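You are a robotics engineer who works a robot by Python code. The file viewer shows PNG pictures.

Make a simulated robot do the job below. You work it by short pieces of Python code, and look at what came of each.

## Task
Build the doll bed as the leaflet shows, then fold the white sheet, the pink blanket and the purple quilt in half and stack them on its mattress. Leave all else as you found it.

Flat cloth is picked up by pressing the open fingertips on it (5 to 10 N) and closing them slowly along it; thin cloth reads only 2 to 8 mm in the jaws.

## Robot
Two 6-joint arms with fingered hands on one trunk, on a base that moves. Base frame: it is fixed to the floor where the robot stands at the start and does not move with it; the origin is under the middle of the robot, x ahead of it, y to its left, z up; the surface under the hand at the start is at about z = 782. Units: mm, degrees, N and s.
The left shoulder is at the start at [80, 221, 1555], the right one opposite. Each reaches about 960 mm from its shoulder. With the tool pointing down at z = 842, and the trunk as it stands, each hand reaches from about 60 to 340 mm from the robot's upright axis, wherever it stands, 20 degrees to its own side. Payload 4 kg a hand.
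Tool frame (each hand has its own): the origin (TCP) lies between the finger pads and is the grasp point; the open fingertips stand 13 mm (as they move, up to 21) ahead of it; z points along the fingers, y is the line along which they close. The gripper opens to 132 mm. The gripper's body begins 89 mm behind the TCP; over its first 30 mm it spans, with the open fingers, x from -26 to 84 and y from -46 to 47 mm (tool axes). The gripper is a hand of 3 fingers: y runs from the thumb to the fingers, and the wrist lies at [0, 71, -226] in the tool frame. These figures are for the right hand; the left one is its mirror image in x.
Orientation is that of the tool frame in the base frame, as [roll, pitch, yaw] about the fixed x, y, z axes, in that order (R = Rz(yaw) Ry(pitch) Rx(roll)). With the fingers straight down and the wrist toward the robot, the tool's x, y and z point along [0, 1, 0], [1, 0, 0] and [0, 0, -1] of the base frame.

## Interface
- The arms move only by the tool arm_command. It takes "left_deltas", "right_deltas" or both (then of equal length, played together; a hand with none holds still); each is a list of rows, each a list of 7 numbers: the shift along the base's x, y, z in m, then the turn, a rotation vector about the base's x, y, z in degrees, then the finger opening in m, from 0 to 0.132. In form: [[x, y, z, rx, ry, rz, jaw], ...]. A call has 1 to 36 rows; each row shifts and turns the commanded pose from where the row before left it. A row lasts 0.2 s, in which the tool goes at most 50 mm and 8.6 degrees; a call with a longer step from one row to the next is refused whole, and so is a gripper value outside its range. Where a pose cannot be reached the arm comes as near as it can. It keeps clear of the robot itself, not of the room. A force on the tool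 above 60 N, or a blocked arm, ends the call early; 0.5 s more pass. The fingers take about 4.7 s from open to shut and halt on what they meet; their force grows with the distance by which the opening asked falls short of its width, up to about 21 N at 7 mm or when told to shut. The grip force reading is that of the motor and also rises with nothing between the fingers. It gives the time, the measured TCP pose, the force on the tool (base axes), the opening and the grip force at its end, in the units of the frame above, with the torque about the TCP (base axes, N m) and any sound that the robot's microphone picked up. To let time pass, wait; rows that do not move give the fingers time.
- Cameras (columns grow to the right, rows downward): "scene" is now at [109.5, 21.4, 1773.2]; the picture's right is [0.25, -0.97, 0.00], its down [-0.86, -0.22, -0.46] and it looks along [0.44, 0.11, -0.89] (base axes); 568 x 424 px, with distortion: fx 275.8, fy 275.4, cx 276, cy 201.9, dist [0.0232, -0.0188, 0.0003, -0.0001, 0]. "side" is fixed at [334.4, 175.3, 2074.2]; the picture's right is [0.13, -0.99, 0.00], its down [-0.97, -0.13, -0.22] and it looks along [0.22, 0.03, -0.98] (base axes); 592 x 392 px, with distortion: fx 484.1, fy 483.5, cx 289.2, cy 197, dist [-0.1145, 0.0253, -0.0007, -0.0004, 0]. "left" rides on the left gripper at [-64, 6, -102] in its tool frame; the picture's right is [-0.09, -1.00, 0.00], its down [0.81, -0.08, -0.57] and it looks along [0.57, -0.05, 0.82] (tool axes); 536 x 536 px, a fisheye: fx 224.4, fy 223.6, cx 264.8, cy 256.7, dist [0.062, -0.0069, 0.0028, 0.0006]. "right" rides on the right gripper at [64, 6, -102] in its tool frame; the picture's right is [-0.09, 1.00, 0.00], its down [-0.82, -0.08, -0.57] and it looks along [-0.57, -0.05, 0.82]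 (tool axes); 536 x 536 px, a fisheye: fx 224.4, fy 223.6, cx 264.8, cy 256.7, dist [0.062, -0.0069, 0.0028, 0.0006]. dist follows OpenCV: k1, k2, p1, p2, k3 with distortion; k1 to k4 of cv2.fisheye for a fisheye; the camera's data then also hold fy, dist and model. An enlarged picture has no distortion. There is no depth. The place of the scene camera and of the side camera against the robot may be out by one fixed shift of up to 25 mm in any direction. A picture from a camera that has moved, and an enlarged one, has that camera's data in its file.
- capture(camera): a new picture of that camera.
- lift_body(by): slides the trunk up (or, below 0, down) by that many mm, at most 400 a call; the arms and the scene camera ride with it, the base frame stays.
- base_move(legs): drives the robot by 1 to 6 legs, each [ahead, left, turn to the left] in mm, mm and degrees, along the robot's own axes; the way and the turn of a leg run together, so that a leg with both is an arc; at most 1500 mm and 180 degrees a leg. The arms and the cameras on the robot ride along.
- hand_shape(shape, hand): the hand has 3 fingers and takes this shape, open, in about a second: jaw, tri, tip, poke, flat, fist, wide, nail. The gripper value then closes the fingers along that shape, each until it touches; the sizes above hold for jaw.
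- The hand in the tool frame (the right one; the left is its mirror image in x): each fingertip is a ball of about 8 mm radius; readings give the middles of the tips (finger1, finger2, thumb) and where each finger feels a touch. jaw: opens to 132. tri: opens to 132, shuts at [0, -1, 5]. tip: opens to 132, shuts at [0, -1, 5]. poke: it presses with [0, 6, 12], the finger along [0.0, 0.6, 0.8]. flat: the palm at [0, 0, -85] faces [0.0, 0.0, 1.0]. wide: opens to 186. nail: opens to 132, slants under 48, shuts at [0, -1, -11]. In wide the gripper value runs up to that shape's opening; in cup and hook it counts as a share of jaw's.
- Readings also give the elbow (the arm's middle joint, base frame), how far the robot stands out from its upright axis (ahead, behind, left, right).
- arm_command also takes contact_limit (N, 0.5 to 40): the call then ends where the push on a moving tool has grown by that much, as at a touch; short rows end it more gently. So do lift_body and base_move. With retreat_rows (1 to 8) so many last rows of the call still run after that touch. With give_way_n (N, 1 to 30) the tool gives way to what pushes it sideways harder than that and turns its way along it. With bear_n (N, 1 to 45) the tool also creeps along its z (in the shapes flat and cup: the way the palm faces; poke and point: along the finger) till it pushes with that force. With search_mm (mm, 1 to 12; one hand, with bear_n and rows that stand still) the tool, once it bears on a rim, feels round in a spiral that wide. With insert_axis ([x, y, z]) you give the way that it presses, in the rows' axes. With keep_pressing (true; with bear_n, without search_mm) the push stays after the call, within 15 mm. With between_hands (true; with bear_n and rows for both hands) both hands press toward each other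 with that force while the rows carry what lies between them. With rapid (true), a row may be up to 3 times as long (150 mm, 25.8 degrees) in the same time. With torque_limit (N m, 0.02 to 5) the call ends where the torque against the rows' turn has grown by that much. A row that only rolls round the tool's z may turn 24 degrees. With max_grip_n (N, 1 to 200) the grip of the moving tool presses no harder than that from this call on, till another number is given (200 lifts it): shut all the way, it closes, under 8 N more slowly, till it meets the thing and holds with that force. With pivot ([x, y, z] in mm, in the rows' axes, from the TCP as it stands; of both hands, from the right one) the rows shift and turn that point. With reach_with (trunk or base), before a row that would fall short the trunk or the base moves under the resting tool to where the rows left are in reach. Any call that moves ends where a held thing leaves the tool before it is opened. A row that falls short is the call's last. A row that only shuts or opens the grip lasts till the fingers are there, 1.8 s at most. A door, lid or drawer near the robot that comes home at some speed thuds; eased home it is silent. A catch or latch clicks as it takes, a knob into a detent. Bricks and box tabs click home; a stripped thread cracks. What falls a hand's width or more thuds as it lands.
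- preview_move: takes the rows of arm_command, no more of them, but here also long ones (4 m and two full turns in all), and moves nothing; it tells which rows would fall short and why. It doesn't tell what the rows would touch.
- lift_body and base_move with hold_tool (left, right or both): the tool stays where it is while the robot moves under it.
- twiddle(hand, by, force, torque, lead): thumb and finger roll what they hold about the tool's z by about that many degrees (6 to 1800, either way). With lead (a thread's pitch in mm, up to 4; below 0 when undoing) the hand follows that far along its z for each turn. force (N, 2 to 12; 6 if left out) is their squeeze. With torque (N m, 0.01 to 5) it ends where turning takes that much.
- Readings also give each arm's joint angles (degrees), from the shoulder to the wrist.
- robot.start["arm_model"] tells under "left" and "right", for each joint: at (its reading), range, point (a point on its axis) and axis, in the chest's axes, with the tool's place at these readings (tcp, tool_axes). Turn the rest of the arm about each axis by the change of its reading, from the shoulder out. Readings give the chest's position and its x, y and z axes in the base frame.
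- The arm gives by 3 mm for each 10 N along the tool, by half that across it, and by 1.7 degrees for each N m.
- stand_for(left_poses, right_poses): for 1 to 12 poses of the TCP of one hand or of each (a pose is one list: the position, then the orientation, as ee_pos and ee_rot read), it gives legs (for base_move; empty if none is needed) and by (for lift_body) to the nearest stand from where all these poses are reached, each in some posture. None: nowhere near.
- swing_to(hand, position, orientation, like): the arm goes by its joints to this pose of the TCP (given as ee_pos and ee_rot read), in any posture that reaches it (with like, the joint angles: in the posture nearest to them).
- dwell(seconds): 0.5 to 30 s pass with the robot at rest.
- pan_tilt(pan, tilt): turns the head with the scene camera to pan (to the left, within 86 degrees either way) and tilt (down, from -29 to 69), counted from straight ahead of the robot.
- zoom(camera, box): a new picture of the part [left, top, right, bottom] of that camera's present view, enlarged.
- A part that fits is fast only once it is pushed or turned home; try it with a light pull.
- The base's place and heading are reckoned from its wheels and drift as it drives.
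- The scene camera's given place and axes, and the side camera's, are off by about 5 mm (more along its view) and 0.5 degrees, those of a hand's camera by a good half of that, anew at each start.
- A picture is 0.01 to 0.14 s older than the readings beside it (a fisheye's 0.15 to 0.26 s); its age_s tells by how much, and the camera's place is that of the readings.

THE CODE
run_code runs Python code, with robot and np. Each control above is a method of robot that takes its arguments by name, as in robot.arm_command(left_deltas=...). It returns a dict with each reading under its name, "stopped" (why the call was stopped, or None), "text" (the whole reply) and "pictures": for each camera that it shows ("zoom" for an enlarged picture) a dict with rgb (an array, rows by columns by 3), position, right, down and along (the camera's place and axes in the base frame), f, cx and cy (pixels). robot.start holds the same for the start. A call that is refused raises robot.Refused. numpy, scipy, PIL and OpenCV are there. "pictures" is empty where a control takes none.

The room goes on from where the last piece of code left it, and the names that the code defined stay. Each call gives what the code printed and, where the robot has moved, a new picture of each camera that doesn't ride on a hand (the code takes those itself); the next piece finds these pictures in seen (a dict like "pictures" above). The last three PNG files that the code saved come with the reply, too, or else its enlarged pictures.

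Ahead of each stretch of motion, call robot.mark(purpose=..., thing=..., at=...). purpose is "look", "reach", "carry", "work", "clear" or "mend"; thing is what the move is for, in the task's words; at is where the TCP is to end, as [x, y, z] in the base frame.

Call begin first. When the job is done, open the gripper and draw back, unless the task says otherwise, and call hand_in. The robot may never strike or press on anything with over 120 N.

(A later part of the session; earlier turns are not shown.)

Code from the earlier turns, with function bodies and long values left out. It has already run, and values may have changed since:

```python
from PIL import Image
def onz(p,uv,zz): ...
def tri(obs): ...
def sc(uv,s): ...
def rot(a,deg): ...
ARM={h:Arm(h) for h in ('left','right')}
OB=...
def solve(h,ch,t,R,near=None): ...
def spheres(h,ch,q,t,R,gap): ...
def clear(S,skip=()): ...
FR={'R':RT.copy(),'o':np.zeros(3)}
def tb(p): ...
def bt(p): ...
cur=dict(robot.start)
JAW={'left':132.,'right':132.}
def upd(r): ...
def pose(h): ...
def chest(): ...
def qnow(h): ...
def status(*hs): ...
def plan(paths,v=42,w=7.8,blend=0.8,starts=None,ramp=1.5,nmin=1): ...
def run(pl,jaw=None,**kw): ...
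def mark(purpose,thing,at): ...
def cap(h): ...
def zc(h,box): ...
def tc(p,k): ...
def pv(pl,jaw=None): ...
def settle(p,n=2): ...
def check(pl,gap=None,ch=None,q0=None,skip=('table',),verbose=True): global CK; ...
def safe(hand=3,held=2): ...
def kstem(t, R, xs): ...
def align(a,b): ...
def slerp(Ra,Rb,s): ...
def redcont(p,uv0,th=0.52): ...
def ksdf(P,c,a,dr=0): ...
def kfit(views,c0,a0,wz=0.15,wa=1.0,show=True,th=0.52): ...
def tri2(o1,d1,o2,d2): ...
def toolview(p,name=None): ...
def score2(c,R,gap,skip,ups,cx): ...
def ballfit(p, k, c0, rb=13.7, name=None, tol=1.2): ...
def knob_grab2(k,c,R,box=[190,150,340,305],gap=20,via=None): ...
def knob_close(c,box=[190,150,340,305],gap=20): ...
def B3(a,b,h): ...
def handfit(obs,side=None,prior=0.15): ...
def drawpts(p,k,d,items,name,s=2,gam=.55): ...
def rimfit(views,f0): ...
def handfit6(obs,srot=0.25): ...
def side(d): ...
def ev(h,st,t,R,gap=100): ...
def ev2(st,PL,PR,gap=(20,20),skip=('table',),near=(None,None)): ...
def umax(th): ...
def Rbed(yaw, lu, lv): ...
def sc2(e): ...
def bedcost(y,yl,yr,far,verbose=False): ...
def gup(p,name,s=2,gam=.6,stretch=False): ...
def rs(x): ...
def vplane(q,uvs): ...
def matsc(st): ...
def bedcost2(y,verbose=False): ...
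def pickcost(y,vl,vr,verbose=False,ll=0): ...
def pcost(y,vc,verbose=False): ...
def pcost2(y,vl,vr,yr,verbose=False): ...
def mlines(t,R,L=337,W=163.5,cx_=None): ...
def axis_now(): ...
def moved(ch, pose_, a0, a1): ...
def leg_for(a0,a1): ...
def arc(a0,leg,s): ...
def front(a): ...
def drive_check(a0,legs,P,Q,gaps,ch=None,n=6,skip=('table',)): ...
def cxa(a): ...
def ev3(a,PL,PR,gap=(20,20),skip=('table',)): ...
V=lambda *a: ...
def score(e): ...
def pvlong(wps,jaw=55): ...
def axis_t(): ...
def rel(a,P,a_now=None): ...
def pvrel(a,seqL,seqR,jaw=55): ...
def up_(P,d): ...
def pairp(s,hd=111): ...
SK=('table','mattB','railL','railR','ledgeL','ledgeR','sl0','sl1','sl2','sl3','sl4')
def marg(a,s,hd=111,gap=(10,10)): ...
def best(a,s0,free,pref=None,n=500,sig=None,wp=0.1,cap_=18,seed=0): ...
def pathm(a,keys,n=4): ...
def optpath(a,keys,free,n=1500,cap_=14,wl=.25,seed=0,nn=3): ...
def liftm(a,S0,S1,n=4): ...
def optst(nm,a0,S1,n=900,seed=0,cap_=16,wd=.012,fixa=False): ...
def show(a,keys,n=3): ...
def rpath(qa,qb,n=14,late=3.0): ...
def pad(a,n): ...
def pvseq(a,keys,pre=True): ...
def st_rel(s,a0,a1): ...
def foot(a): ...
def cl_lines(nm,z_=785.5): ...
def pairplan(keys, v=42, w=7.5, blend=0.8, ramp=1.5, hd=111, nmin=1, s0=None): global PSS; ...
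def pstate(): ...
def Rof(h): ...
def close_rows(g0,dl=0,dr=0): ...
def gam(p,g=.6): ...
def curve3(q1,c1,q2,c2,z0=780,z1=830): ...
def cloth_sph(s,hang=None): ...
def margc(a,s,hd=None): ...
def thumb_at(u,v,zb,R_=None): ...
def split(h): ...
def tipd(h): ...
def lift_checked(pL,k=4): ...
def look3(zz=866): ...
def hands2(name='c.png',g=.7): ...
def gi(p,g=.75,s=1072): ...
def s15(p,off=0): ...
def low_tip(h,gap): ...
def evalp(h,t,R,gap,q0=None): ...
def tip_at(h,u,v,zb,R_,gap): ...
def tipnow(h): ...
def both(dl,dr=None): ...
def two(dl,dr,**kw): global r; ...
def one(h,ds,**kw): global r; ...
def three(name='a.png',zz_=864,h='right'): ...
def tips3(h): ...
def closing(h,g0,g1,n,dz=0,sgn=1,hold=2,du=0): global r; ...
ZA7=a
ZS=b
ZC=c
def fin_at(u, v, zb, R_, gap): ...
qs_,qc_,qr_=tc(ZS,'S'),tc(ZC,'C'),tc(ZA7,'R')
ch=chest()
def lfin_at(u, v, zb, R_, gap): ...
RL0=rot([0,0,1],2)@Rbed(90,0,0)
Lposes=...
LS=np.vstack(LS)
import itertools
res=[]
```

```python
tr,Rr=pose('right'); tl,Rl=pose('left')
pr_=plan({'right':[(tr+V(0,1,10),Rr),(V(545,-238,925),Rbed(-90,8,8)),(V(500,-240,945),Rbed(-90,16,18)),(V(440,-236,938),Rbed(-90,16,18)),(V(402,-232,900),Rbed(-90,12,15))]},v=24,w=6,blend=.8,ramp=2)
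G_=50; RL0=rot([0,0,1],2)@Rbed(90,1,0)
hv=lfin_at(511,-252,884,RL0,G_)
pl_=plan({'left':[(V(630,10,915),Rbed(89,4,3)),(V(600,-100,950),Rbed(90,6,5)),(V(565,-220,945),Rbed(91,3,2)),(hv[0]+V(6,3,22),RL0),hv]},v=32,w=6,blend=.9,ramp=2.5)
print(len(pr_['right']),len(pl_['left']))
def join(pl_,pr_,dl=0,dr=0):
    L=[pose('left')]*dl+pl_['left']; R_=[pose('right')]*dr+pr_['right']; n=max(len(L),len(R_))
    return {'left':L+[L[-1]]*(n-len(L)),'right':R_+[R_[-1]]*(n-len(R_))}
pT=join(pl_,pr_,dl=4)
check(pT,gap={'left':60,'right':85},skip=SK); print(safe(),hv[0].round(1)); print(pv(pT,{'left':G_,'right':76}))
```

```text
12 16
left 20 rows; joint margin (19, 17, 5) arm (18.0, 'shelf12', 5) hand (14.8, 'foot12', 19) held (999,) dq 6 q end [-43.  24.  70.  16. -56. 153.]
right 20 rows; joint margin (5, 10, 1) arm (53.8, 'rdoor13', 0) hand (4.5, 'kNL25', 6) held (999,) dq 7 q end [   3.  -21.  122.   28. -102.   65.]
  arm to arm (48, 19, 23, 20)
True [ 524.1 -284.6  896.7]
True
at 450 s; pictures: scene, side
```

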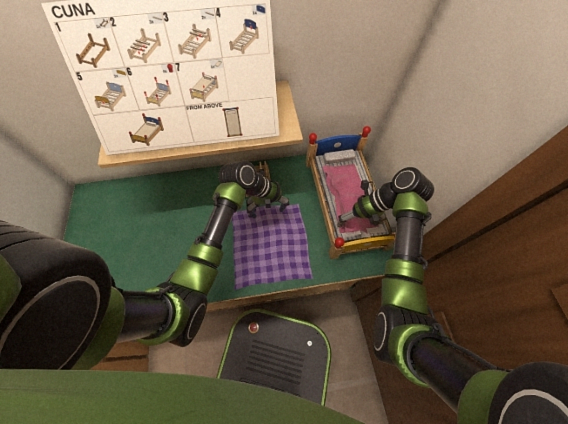

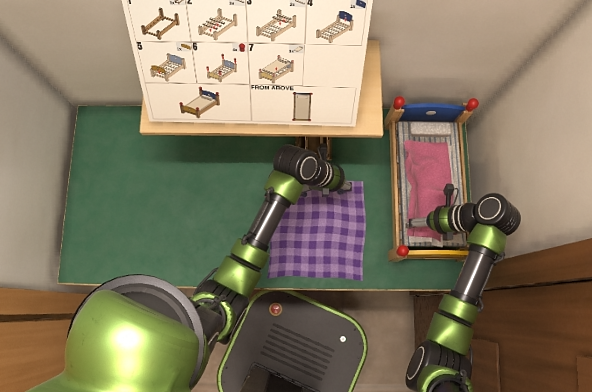

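```python
pr_=plan({'right':[(tr+V(0,1,10),Rr),(V(550,-245,930),Rbed(-90,8,9)),(V(510,-258,966),Rbed(-90,17,18)),(V(440,-254,962),Rbed(-90,19,18)),(V(404,-238,902),Rbed(-90,12,15))]},v=25,w=6,blend=.8,ramp=2)
pl_=plan({'left':[(V(615,10,895),Rbed(89,5,3)),(V(595,-100,950),Rbed(90,6,5)),(V(565,-220,945),Rbed(91,3,2)),(hv[0]+V(6,3,22),RL0),hv]},v=32,w=6,blend=.9,ramp=2.5)
pT=join(pl_,pr_,dl=4)
check(pT,gap={'left':60,'right':80},skip=SK); print(safe(10))
if safe(10):
    mark('mend','white sheet: its top foot corner',hv[0])
    r=run(settle(pT,2),jaw={'left':G_,'right':76}); status('left','right'); print(tips3('left'))
    a=zc('left',[150,150,380,380]); gi(a).save('c.png'); ZA8=a; HK=hands2('b.png')
```

```text
left 19 rows; joint margin (19, 16, 5) arm (21.0, 'shelf13', 0) hand (14.8, 'foot12', 18) held (999,) dq 6 q end [-43.  24.  70.  16. -56. 153.]
right 19 rows; joint margin (6, 2, 4) arm (53.8, 'rdoor13', 0) hand (34.3, 'kNL25', 4) held (999,) dq 7 q end [   4.  -20.  122.   28. -103.   64.]
  arm to arm (43, 18, 23, 20)
True
["left joints allow a turn about the tool's z of: [100.0, -10.0]", "right joints allow a turn about the tool's z of: [90.0, -20.0]", 'stops so far: 1']
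t 454.7 stopped None
left [ 524.4 -283.7  897. ] yaw 92.0 zax [ 0.019  0.004 -1.   ] F [0.5 0.  0.4] gap 49.0 grip 0.1 q [-44.  24.  70.  16. -57. 154.]
right [ 403.5 -237.9  901.1] yaw -89.8 zax [ 0.209 -0.246 -0.947] F [ 0.3 -0.   1. ] gap 74.7 grip 0.1 q [   4.  -20.  122.   28. -103.   64.]
[[534.9, -250.4, 884.4], [511.5, -250.7, 883.1], [526.4, -317.1, 884.7]]
at 455 s; pictures: scene, side, c.png, b.png
```

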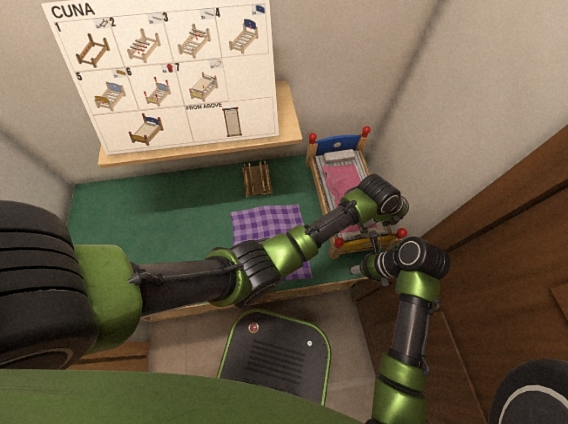

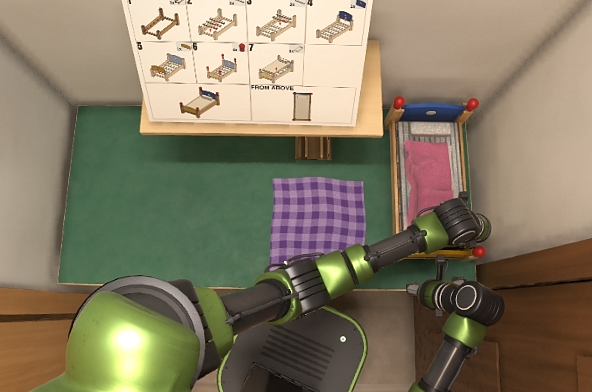

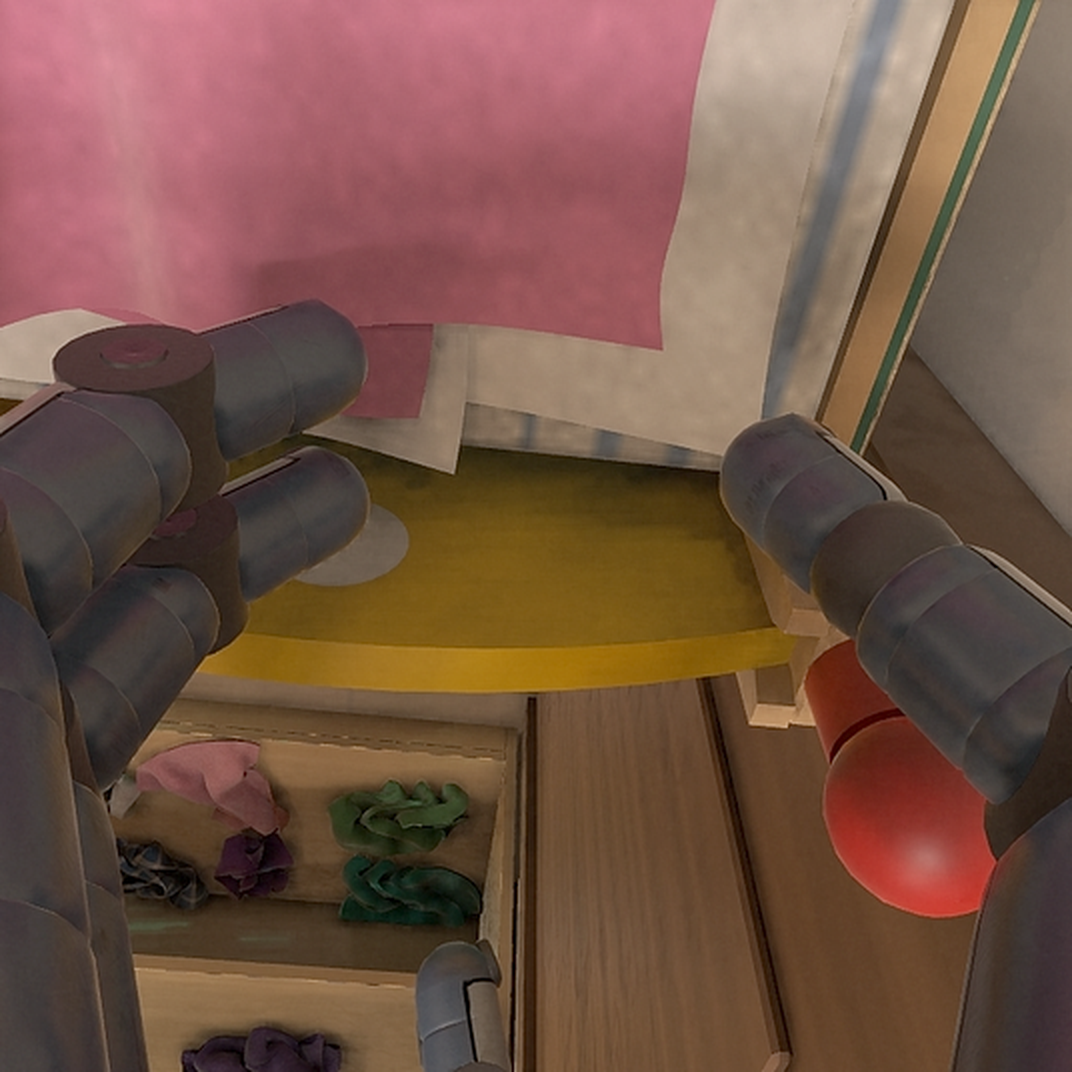

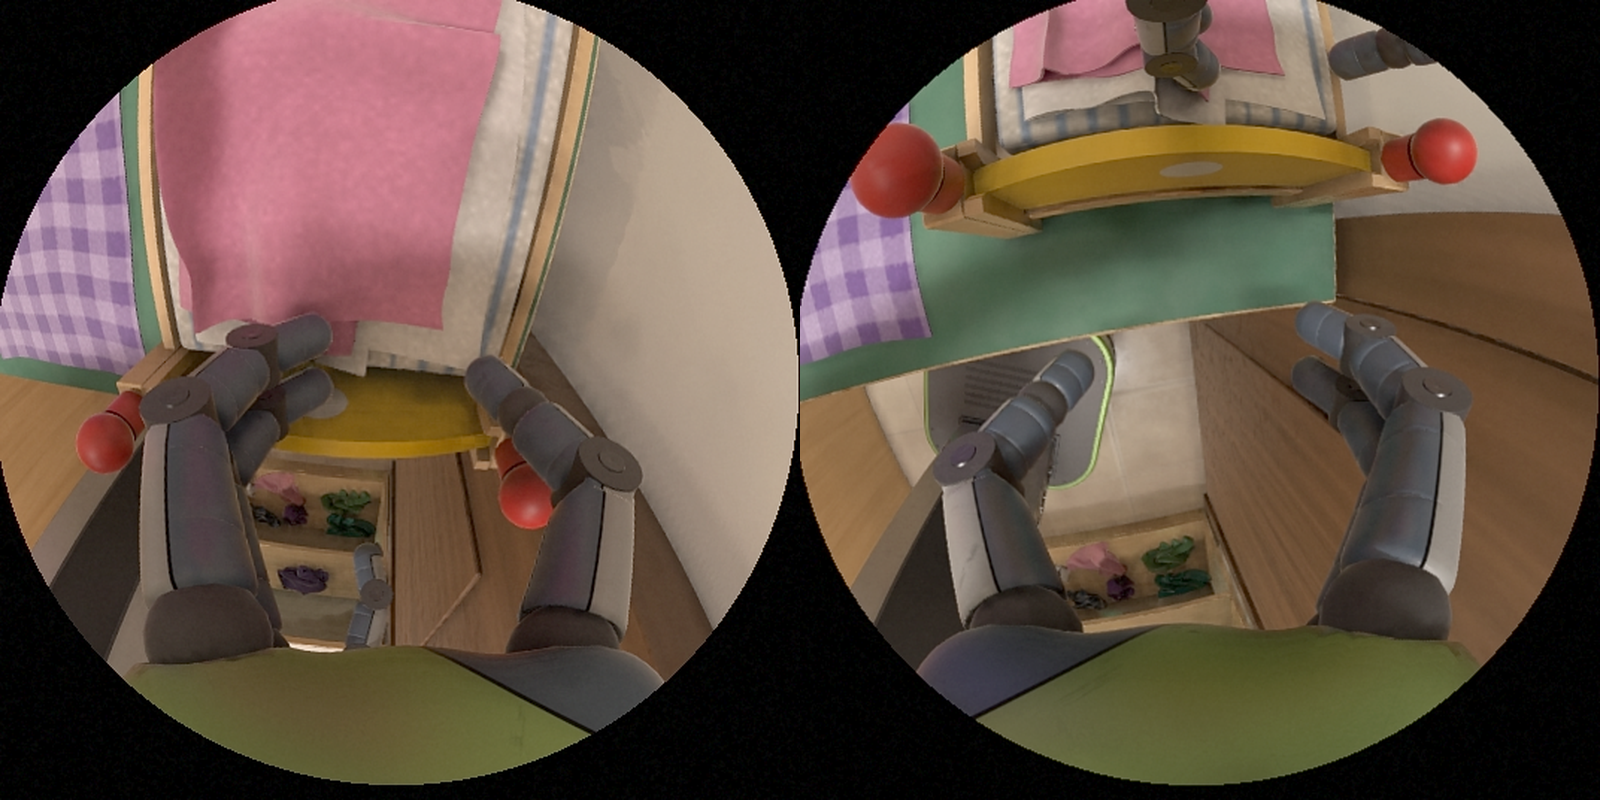

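```python
q=tc(ZA8,'L')
for nm,p,z_ in [('sheet top corner',(455,473),860.5),('sheet top edge',(300,434),860.5),('pink bot corner',(419,417),862),('pink top corner',(662,349),861),('sheet bot near edge',(468,402),859),('sheet bot near edge',(715,455),859),('sheet bot right edge',(765,410),859),('sheet bot right edge',(790,260),859)]:
    print(nm,onz(q,sc(p,2),z_).round(1))
def footview(name='a.png',box=(170,20,360,110)):
    p=cap('right'); x=gam(p,.75); x=x if isinstance(x,np.ndarray) else x['rgb']
    Image.fromarray(x).crop((120,0,400,120)).resize((1400,600),Image.LANCZOS).save(name); return p
footview(); b=zc('right',[200,30,300,100]); gi(b).save('b.png')
```

```text
sheet top corner [ 498.9 -268.9  860.5]
sheet top edge [ 503.4 -240.   860.5]
pink bot corner [ 510.8 -261.6  862. ]
pink top corner [ 529.3 -302.   861. ]
sheet bot near edge [ 513.4 -269.9  859. ]
sheet bot near edge [ 508.6 -316.8  859. ]
sheet bot right edge [ 519.2 -323.5  859. ]
sheet bot right edge [ 546.8 -319.8  859. ]
at 455 s; pictures: a.png, b.png
```

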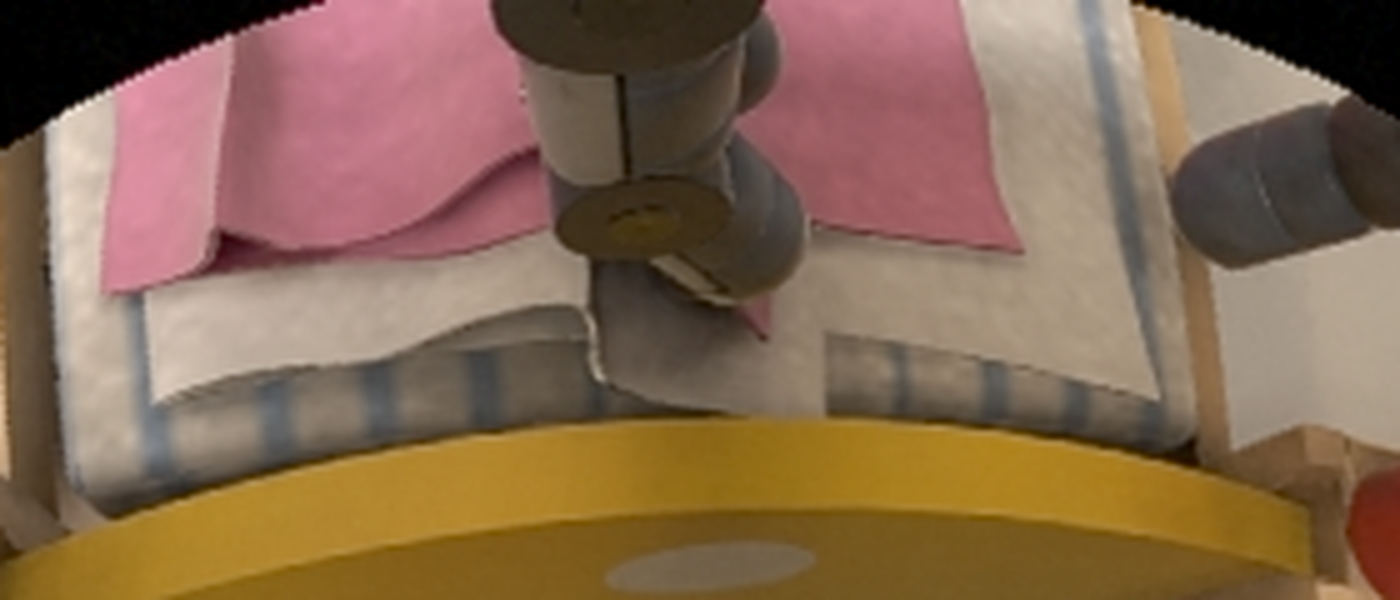

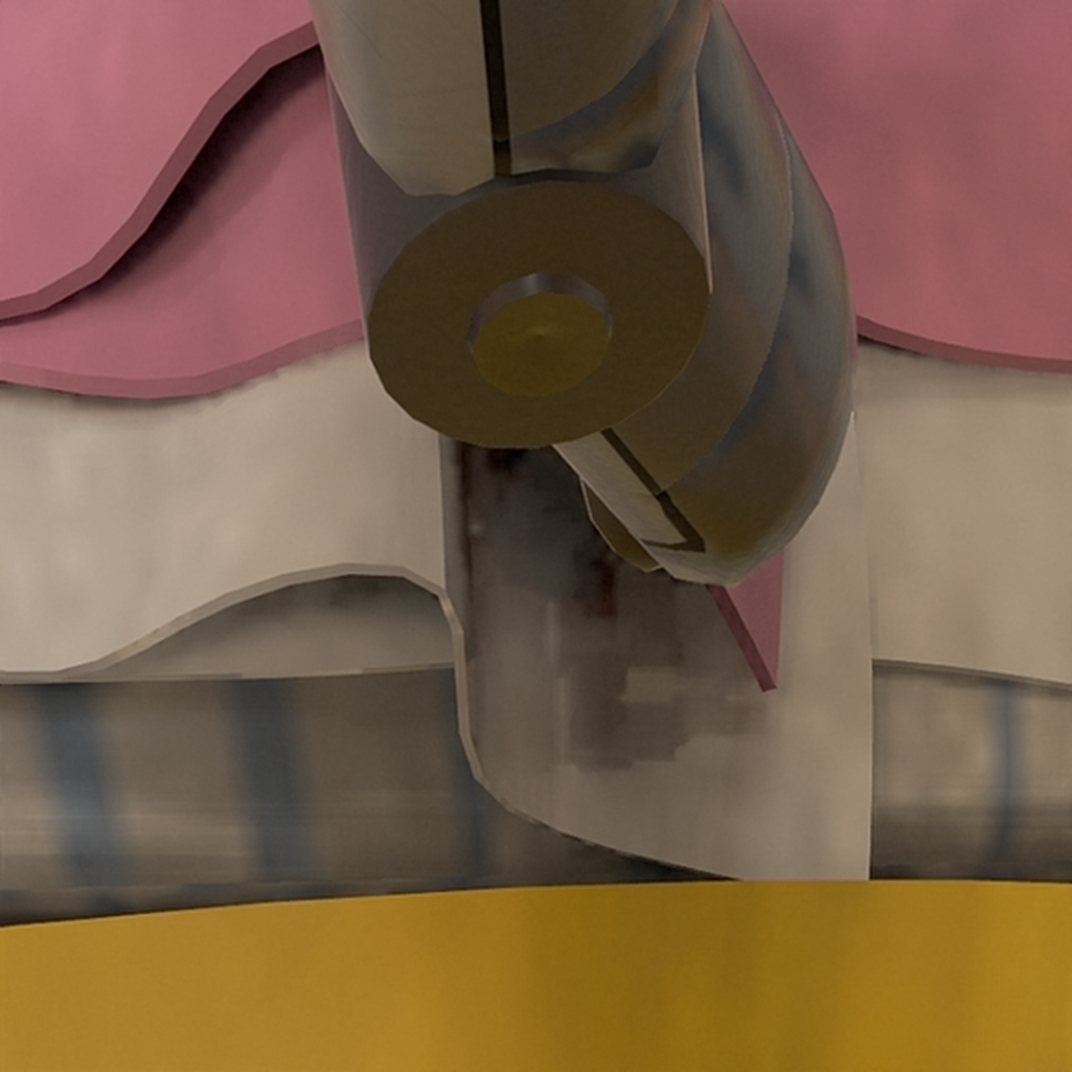

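```python
RL1=rot([0,0,1],0)@Rbed(90,3,-1.8); G_=50
W_=[lfin_at(509,-252,872,RL1,G_),lfin_at(508.7,-251.5,859.3,RL1,G_)]
pT=plan({'left':W_},v=6,w=3,blend=.5,ramp=2)
check(pT,gap=G_,skip=SK); print(safe(5),len(pT['left']))
def frc(h): print([l for l in r['text'].split('\n') if l.startswith(h) and ('mean force' in l or 'torque' in l or 'touch' in l)])
def endview(name='b.png'):
    b=zc('right',[190,20,330,110]); gi(b).save(name); return b
if safe(5):
    r=run(settle(pT,3)); status('left'); print(tips3('left')); frc('left')
    a=zc('left',[150,150,380,380]); gi(a).save('c.png'); ZA8=a; footview()
```

```text
left 7 rows; joint margin (19, 0, 5) arm (120.8, 'kNL11', 6) hand (7.4, 'foot14', 6) held (999,) dq 1 q end [-44.  25.  64.  15. -53. 151.]
  arm to arm (29, 5, 23, 20)
True 7
["left joints allow a turn about the tool's z of: [80.0, -10.0]", 'stops so far: 1']
t 457.3 stopped None
left [ 520.2 -285.7  874.7] yaw 90.0 zax [ 0.051  0.03  -0.998] F [0.4 1.9 7.3] gap 49.6 grip 0.0 q [-45.  25.  65.  14. -54. 152.]
[[531.9, -252.7, 863.4], [508.0, -252.7, 862.9], [520.6, -318.5, 861.3]]
['left_mean force: [0.05, 1.29, 6.74]', 'left_ft_torque: [-0.07, 0.02, 0.01]', 'left_touch: [-, -, [4.4, -37.4, 13.7]]']
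at 457 s; pictures: scene, side, c.png, a.png
```

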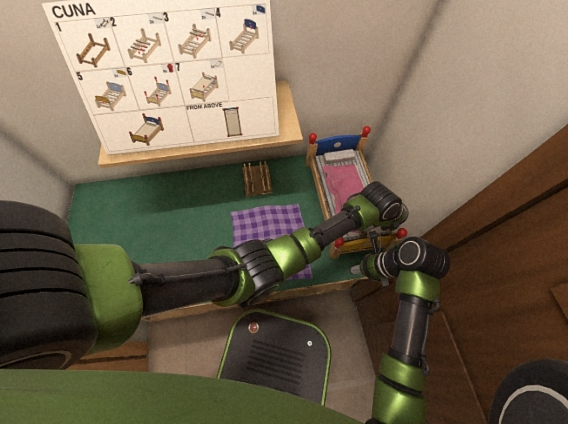

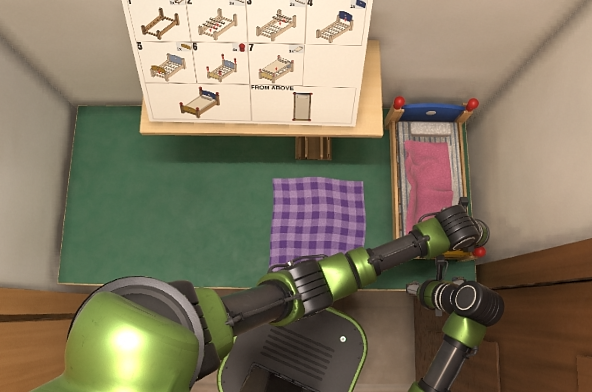

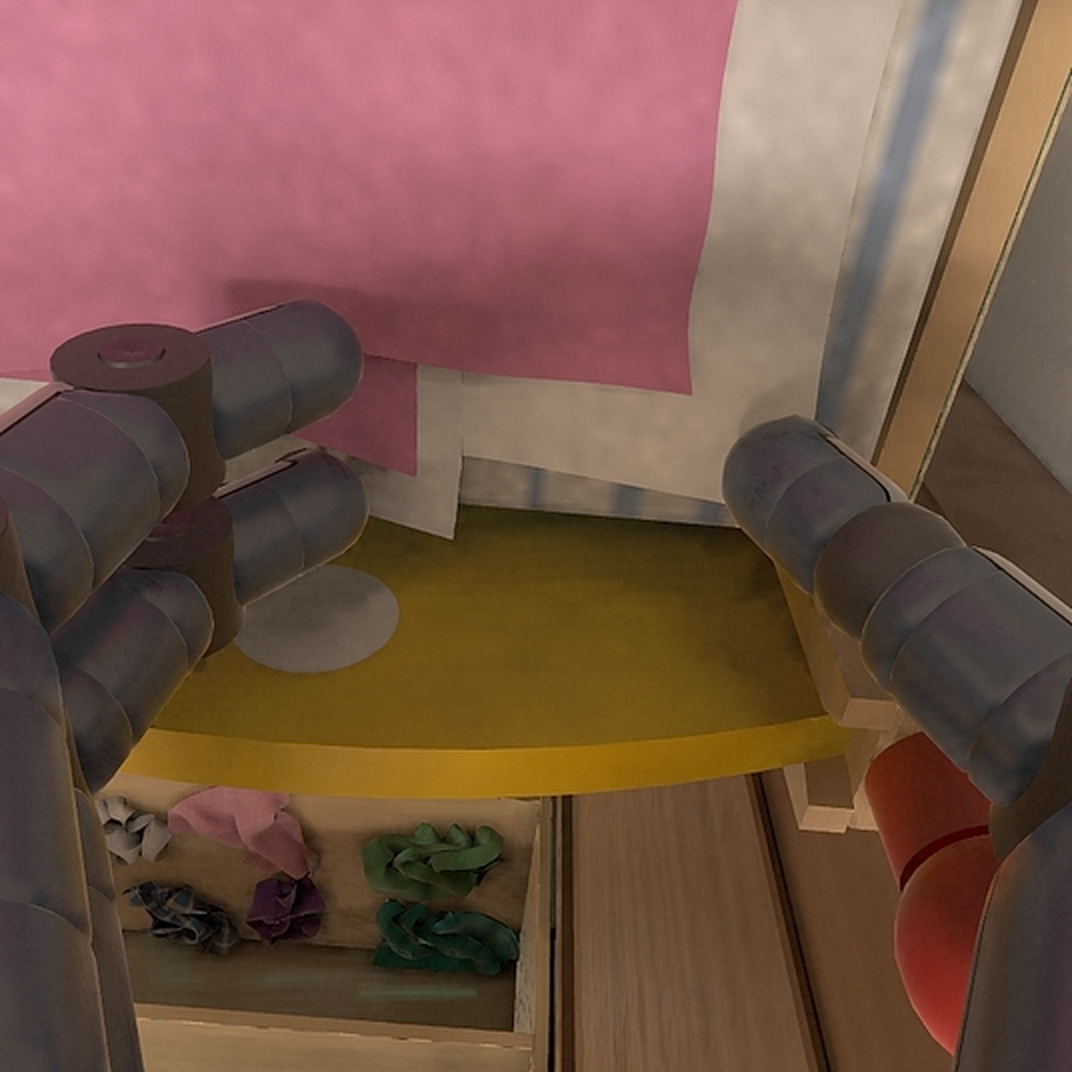

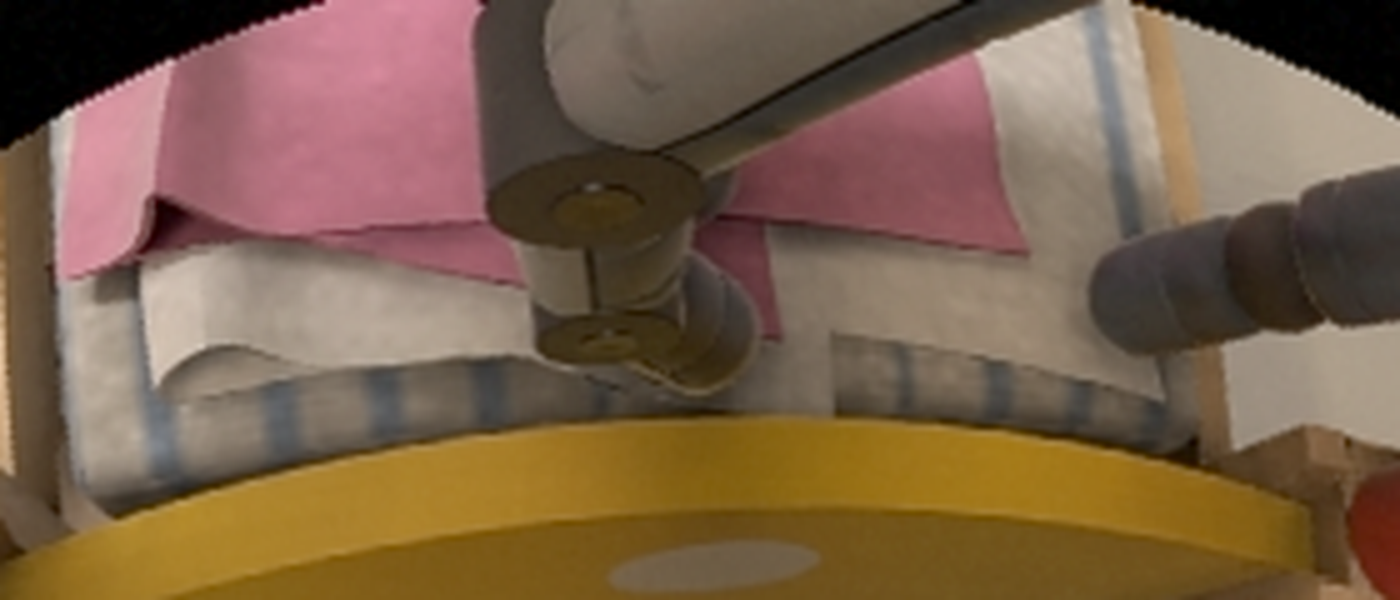

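```python
b=zc('right',[222,50,272,92]); gi(b,.6).save('b.png'); print(b['f'])
```

```text
1455.5
at 457 s; pictures: b.png
```

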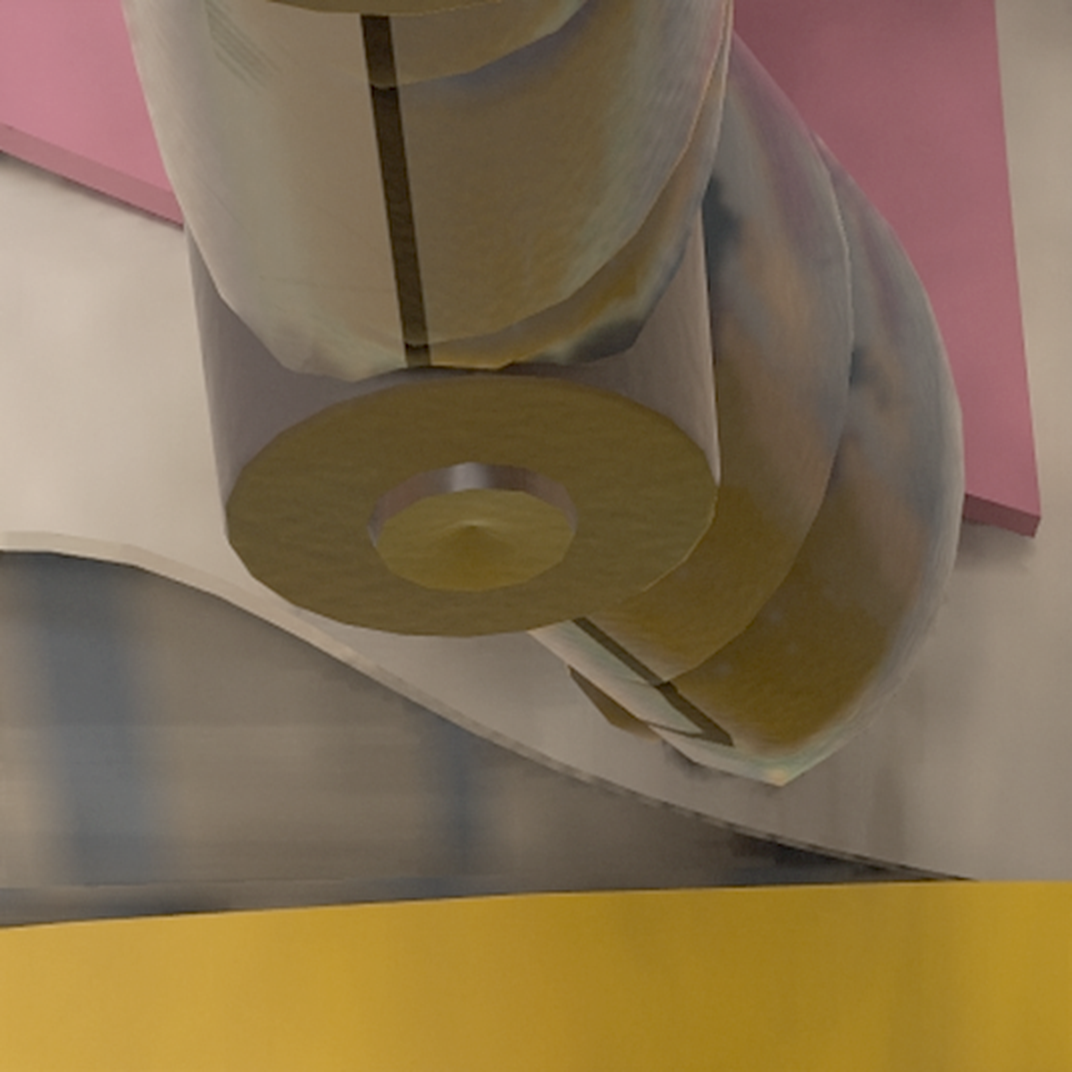

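```python
mark('mend','white sheet: draw its top corner even',V(520,-308,875))
closing('left',50,26,6,sgn=-1,hold=2)
a=zc('left',[150,150,380,380]); gi(a).save('c.png'); ZA8=a; footview()
```

```text
stopped in row 4 (left hand): the held thing left the tool; the commanded pose is now the measured one [[532.0, -267.7, 863.4], [508.3, -268.6, 862.9], [520.1, -322.7, 862.7]]
['left_force: [0.2, -1.5, 3.4]', 'left_ft_torque: [0.07, 0.01, -0.01]', 'left_finger_gap: 35.0', 'left_grasp_force: 0.0']
at 459 s; pictures: scene, side, c.png, a.png
```

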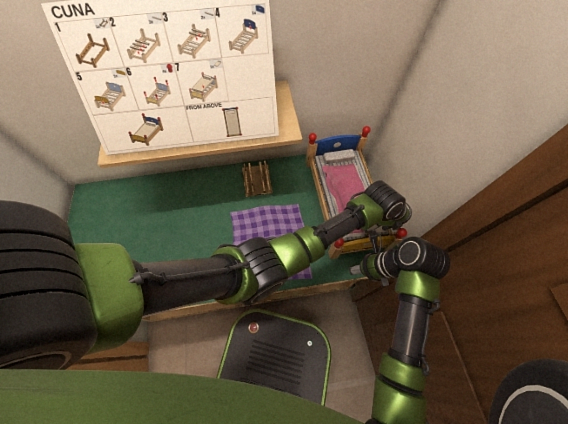

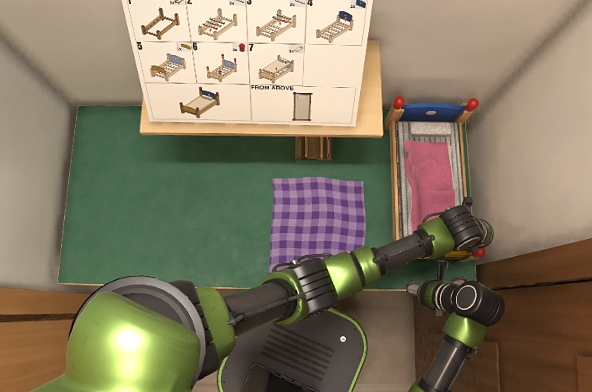

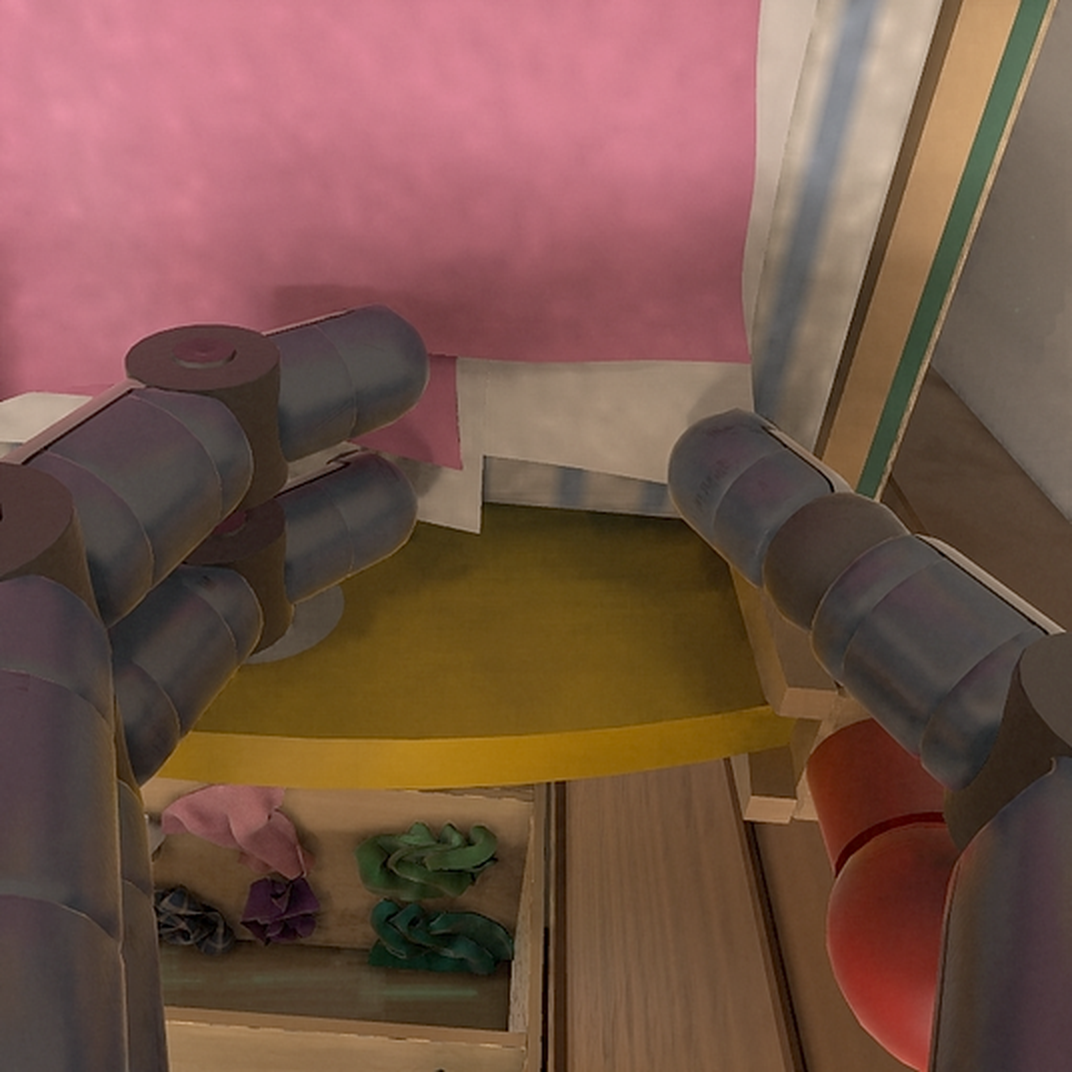

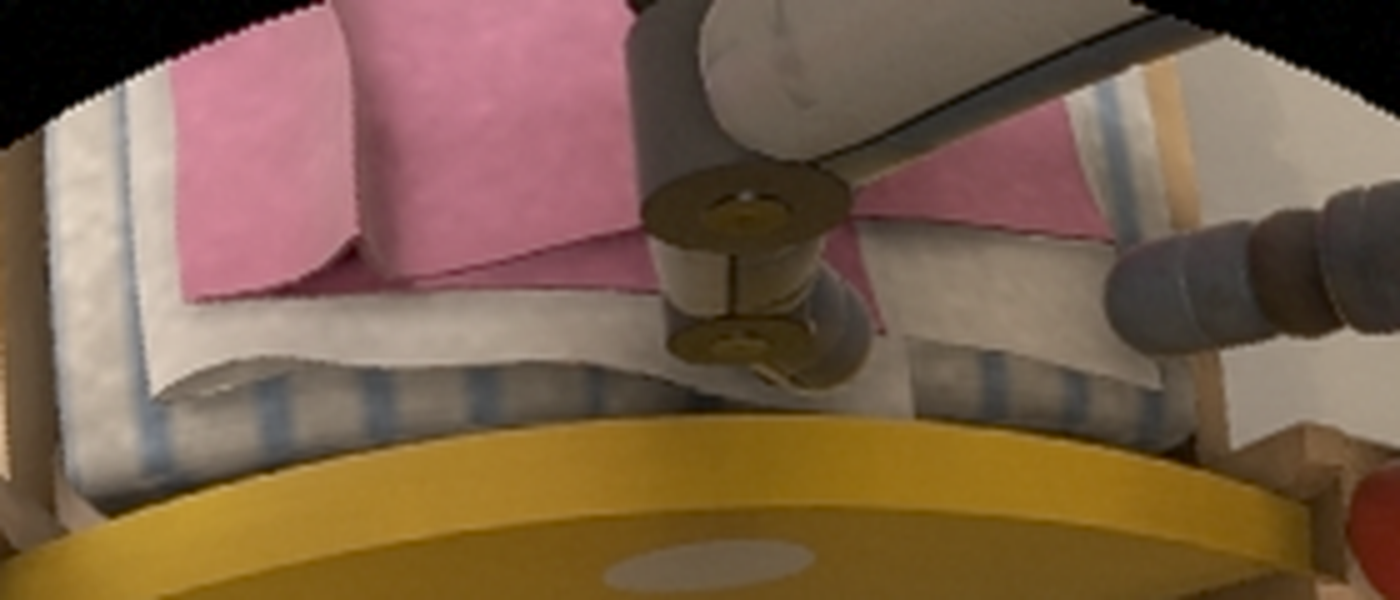

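```python
def closing2(h,g0,g1,n,dv,dz=0,du=0,hold=2):
    global r
    gs=np.linspace(g0,g1,n+1)[1:]
    rows=[[*map(float,FR['R']@V(du/n,dv/n,dz if i==0 else 0)/1000),0,0,0,float(g/1000)] for i,g in enumerate(gs)]+[[0,0,0,0,0,0,g1/1000]]*hold
    r=upd(robot.arm_command(**{h+'_deltas':rows})); JAW[h]=g1 if not r['stopped'] else cur[h+'_finger_gap']
    print(r['stopped'],tips3(h)); print([l for l in r['text'].split('\n') if l.startswith(h) and ('force' in l or 'torque' in l or 'gap' in l or 'touch' in l)])
closing2('left',35,9,6,dv=-9,dz=-1,du=1.5)
a=zc('left',[150,150,380,380]); gi(a).save('c.png'); ZA8=a; footview()
```

```text
stopped in row 8 (left hand): the held thing left the tool; the commanded pose is now the measured one [[533.6, -292.6, 863.7], [509.2, -293.1, 861.7], [521.2, -313.7, 863.2]]
['left_force: [0.0, -1.0, 2.5]', 'left_mean force: [0.15, 0.81, 2.4]', 'left_ft_torque: [0.02, -0.03, 0.01]', 'left_finger_gap: 7.4', 'left_grasp_force: 0.1']
at 461 s; pictures: scene, side, c.png, a.png
```

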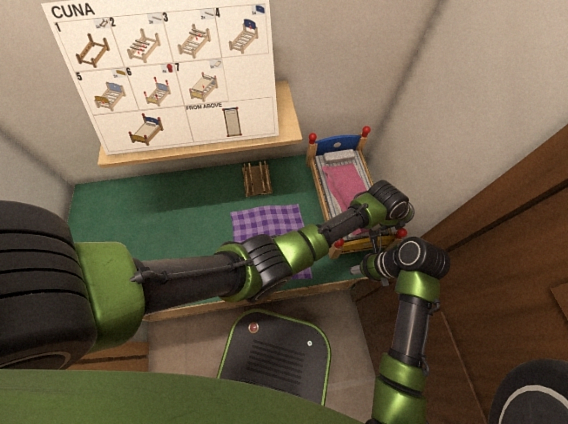

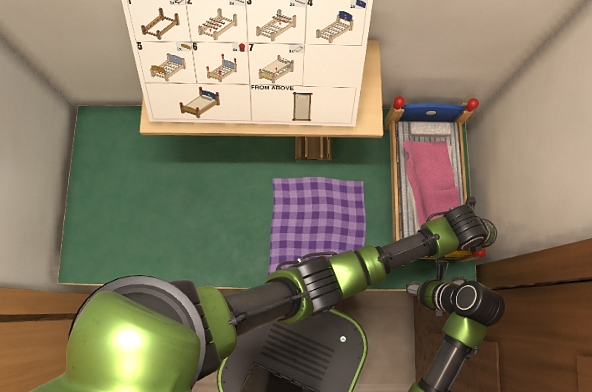

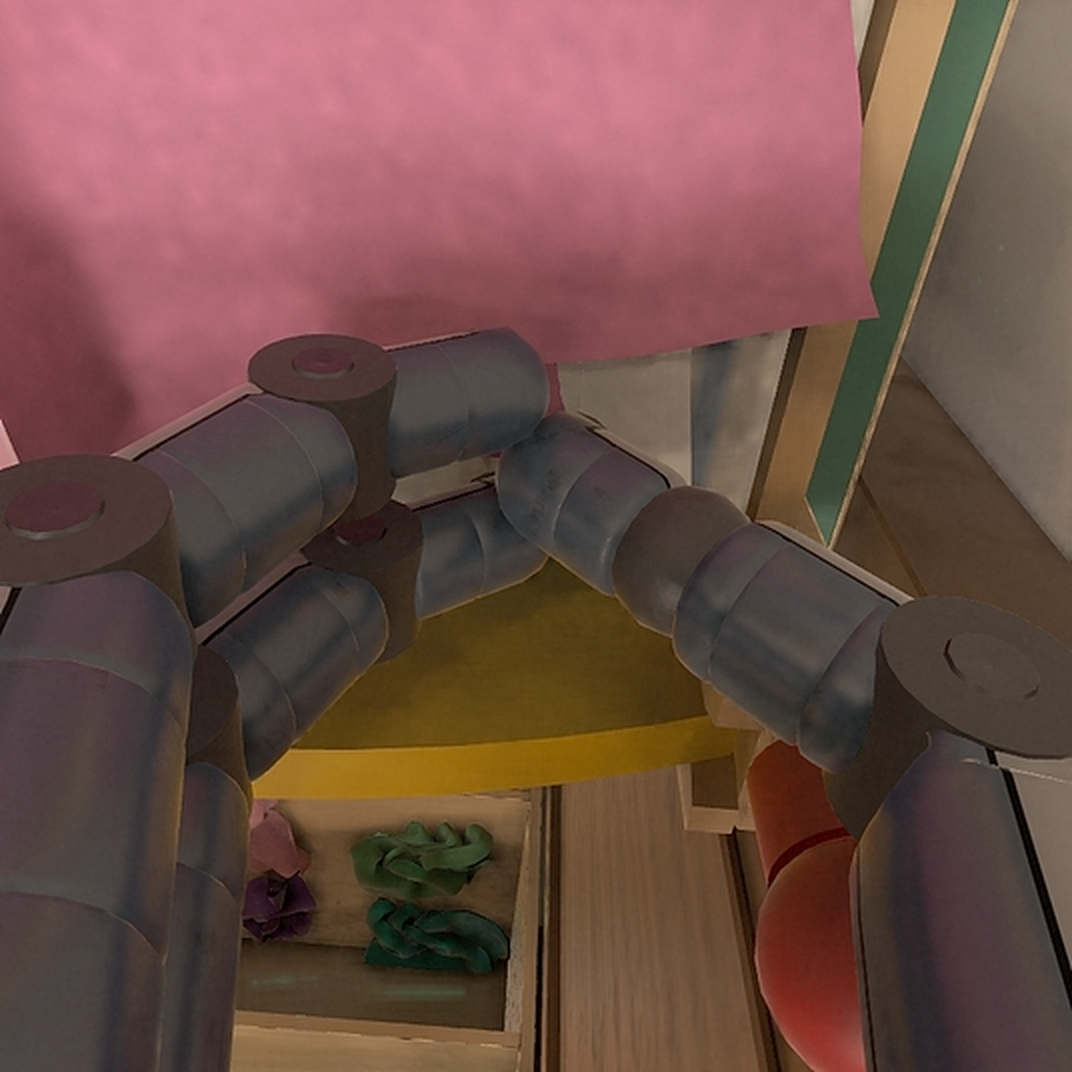

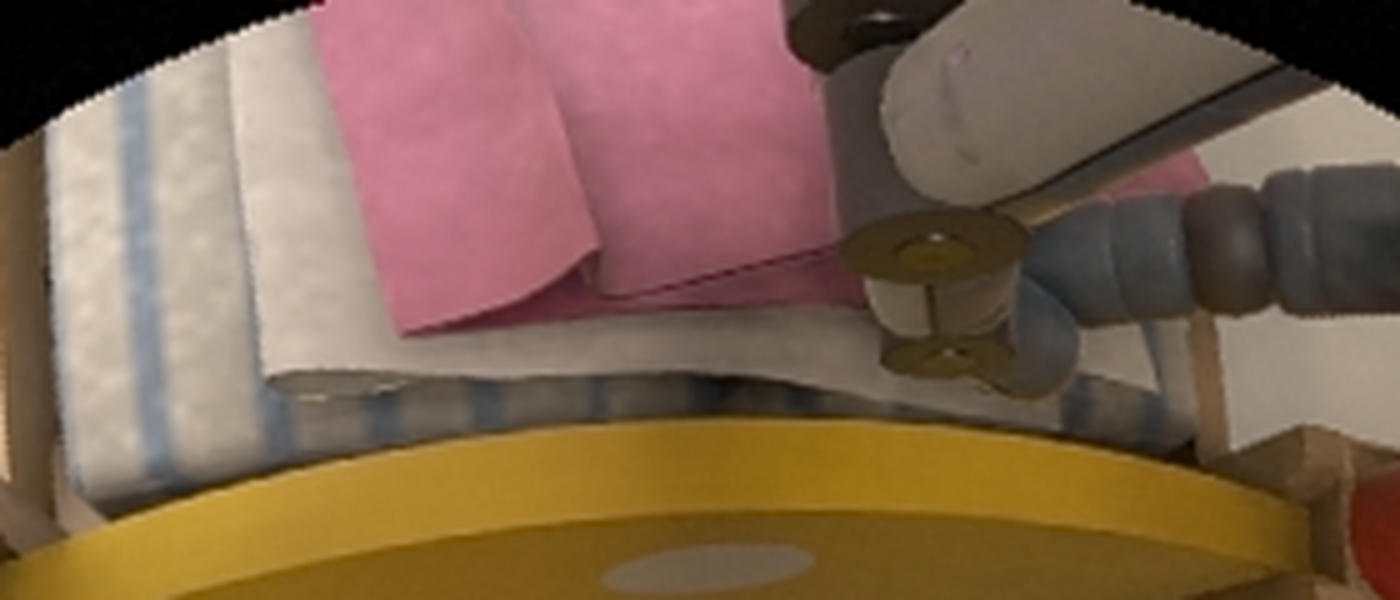

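```python
t0,R0=pose('left')
pT=plan({'left':[(t0+V(2.5,-14,-.4),R0)]},v=4,blend=.5,ramp=1.2)
check(pT,gap=8,skip=SK); print(safe(5),JAW)
if safe(5):
    r=run(settle(pT,2)); status('left'); print(tips3('left')); frc('left')
    a=zc('left',[150,150,380,380]); gi(a).save('c.png'); ZA8=a; footview()
```

```text
left 5 rows; joint margin (21, 0, 5) arm (98.1, 'rdoor13', 4) hand (8.4, 'foot14', 0) held (999,) dq 1 q end [-45.  31.  55.  15. -50. 151.]
  arm to arm (34, 0, 11, 20)
True {'left': 7.4, 'right': 76.0}
["left joints allow a turn about the tool's z of: [60.0, -10.0]", 'stops so far: 1']
t 462.9 stopped None
left [ 524.3 -316.7  875.4] yaw 90.1 zax [ 0.051  0.033 -0.998] F [0.  1.2 3.7] gap 8.7 grip 0.1 q [-46.  31.  56.  14. -50. 152.]
[[536.2, -304.1, 862.4], [512.4, -304.6, 862.4], [524.5, -329.9, 863.3]]
['left_mean force: [-0.38, 1.79, 4.39]', 'left_ft_torque: [0.11, 0.01, 0.03]']
at 463 s; pictures: scene, side, c.png, a.png
```

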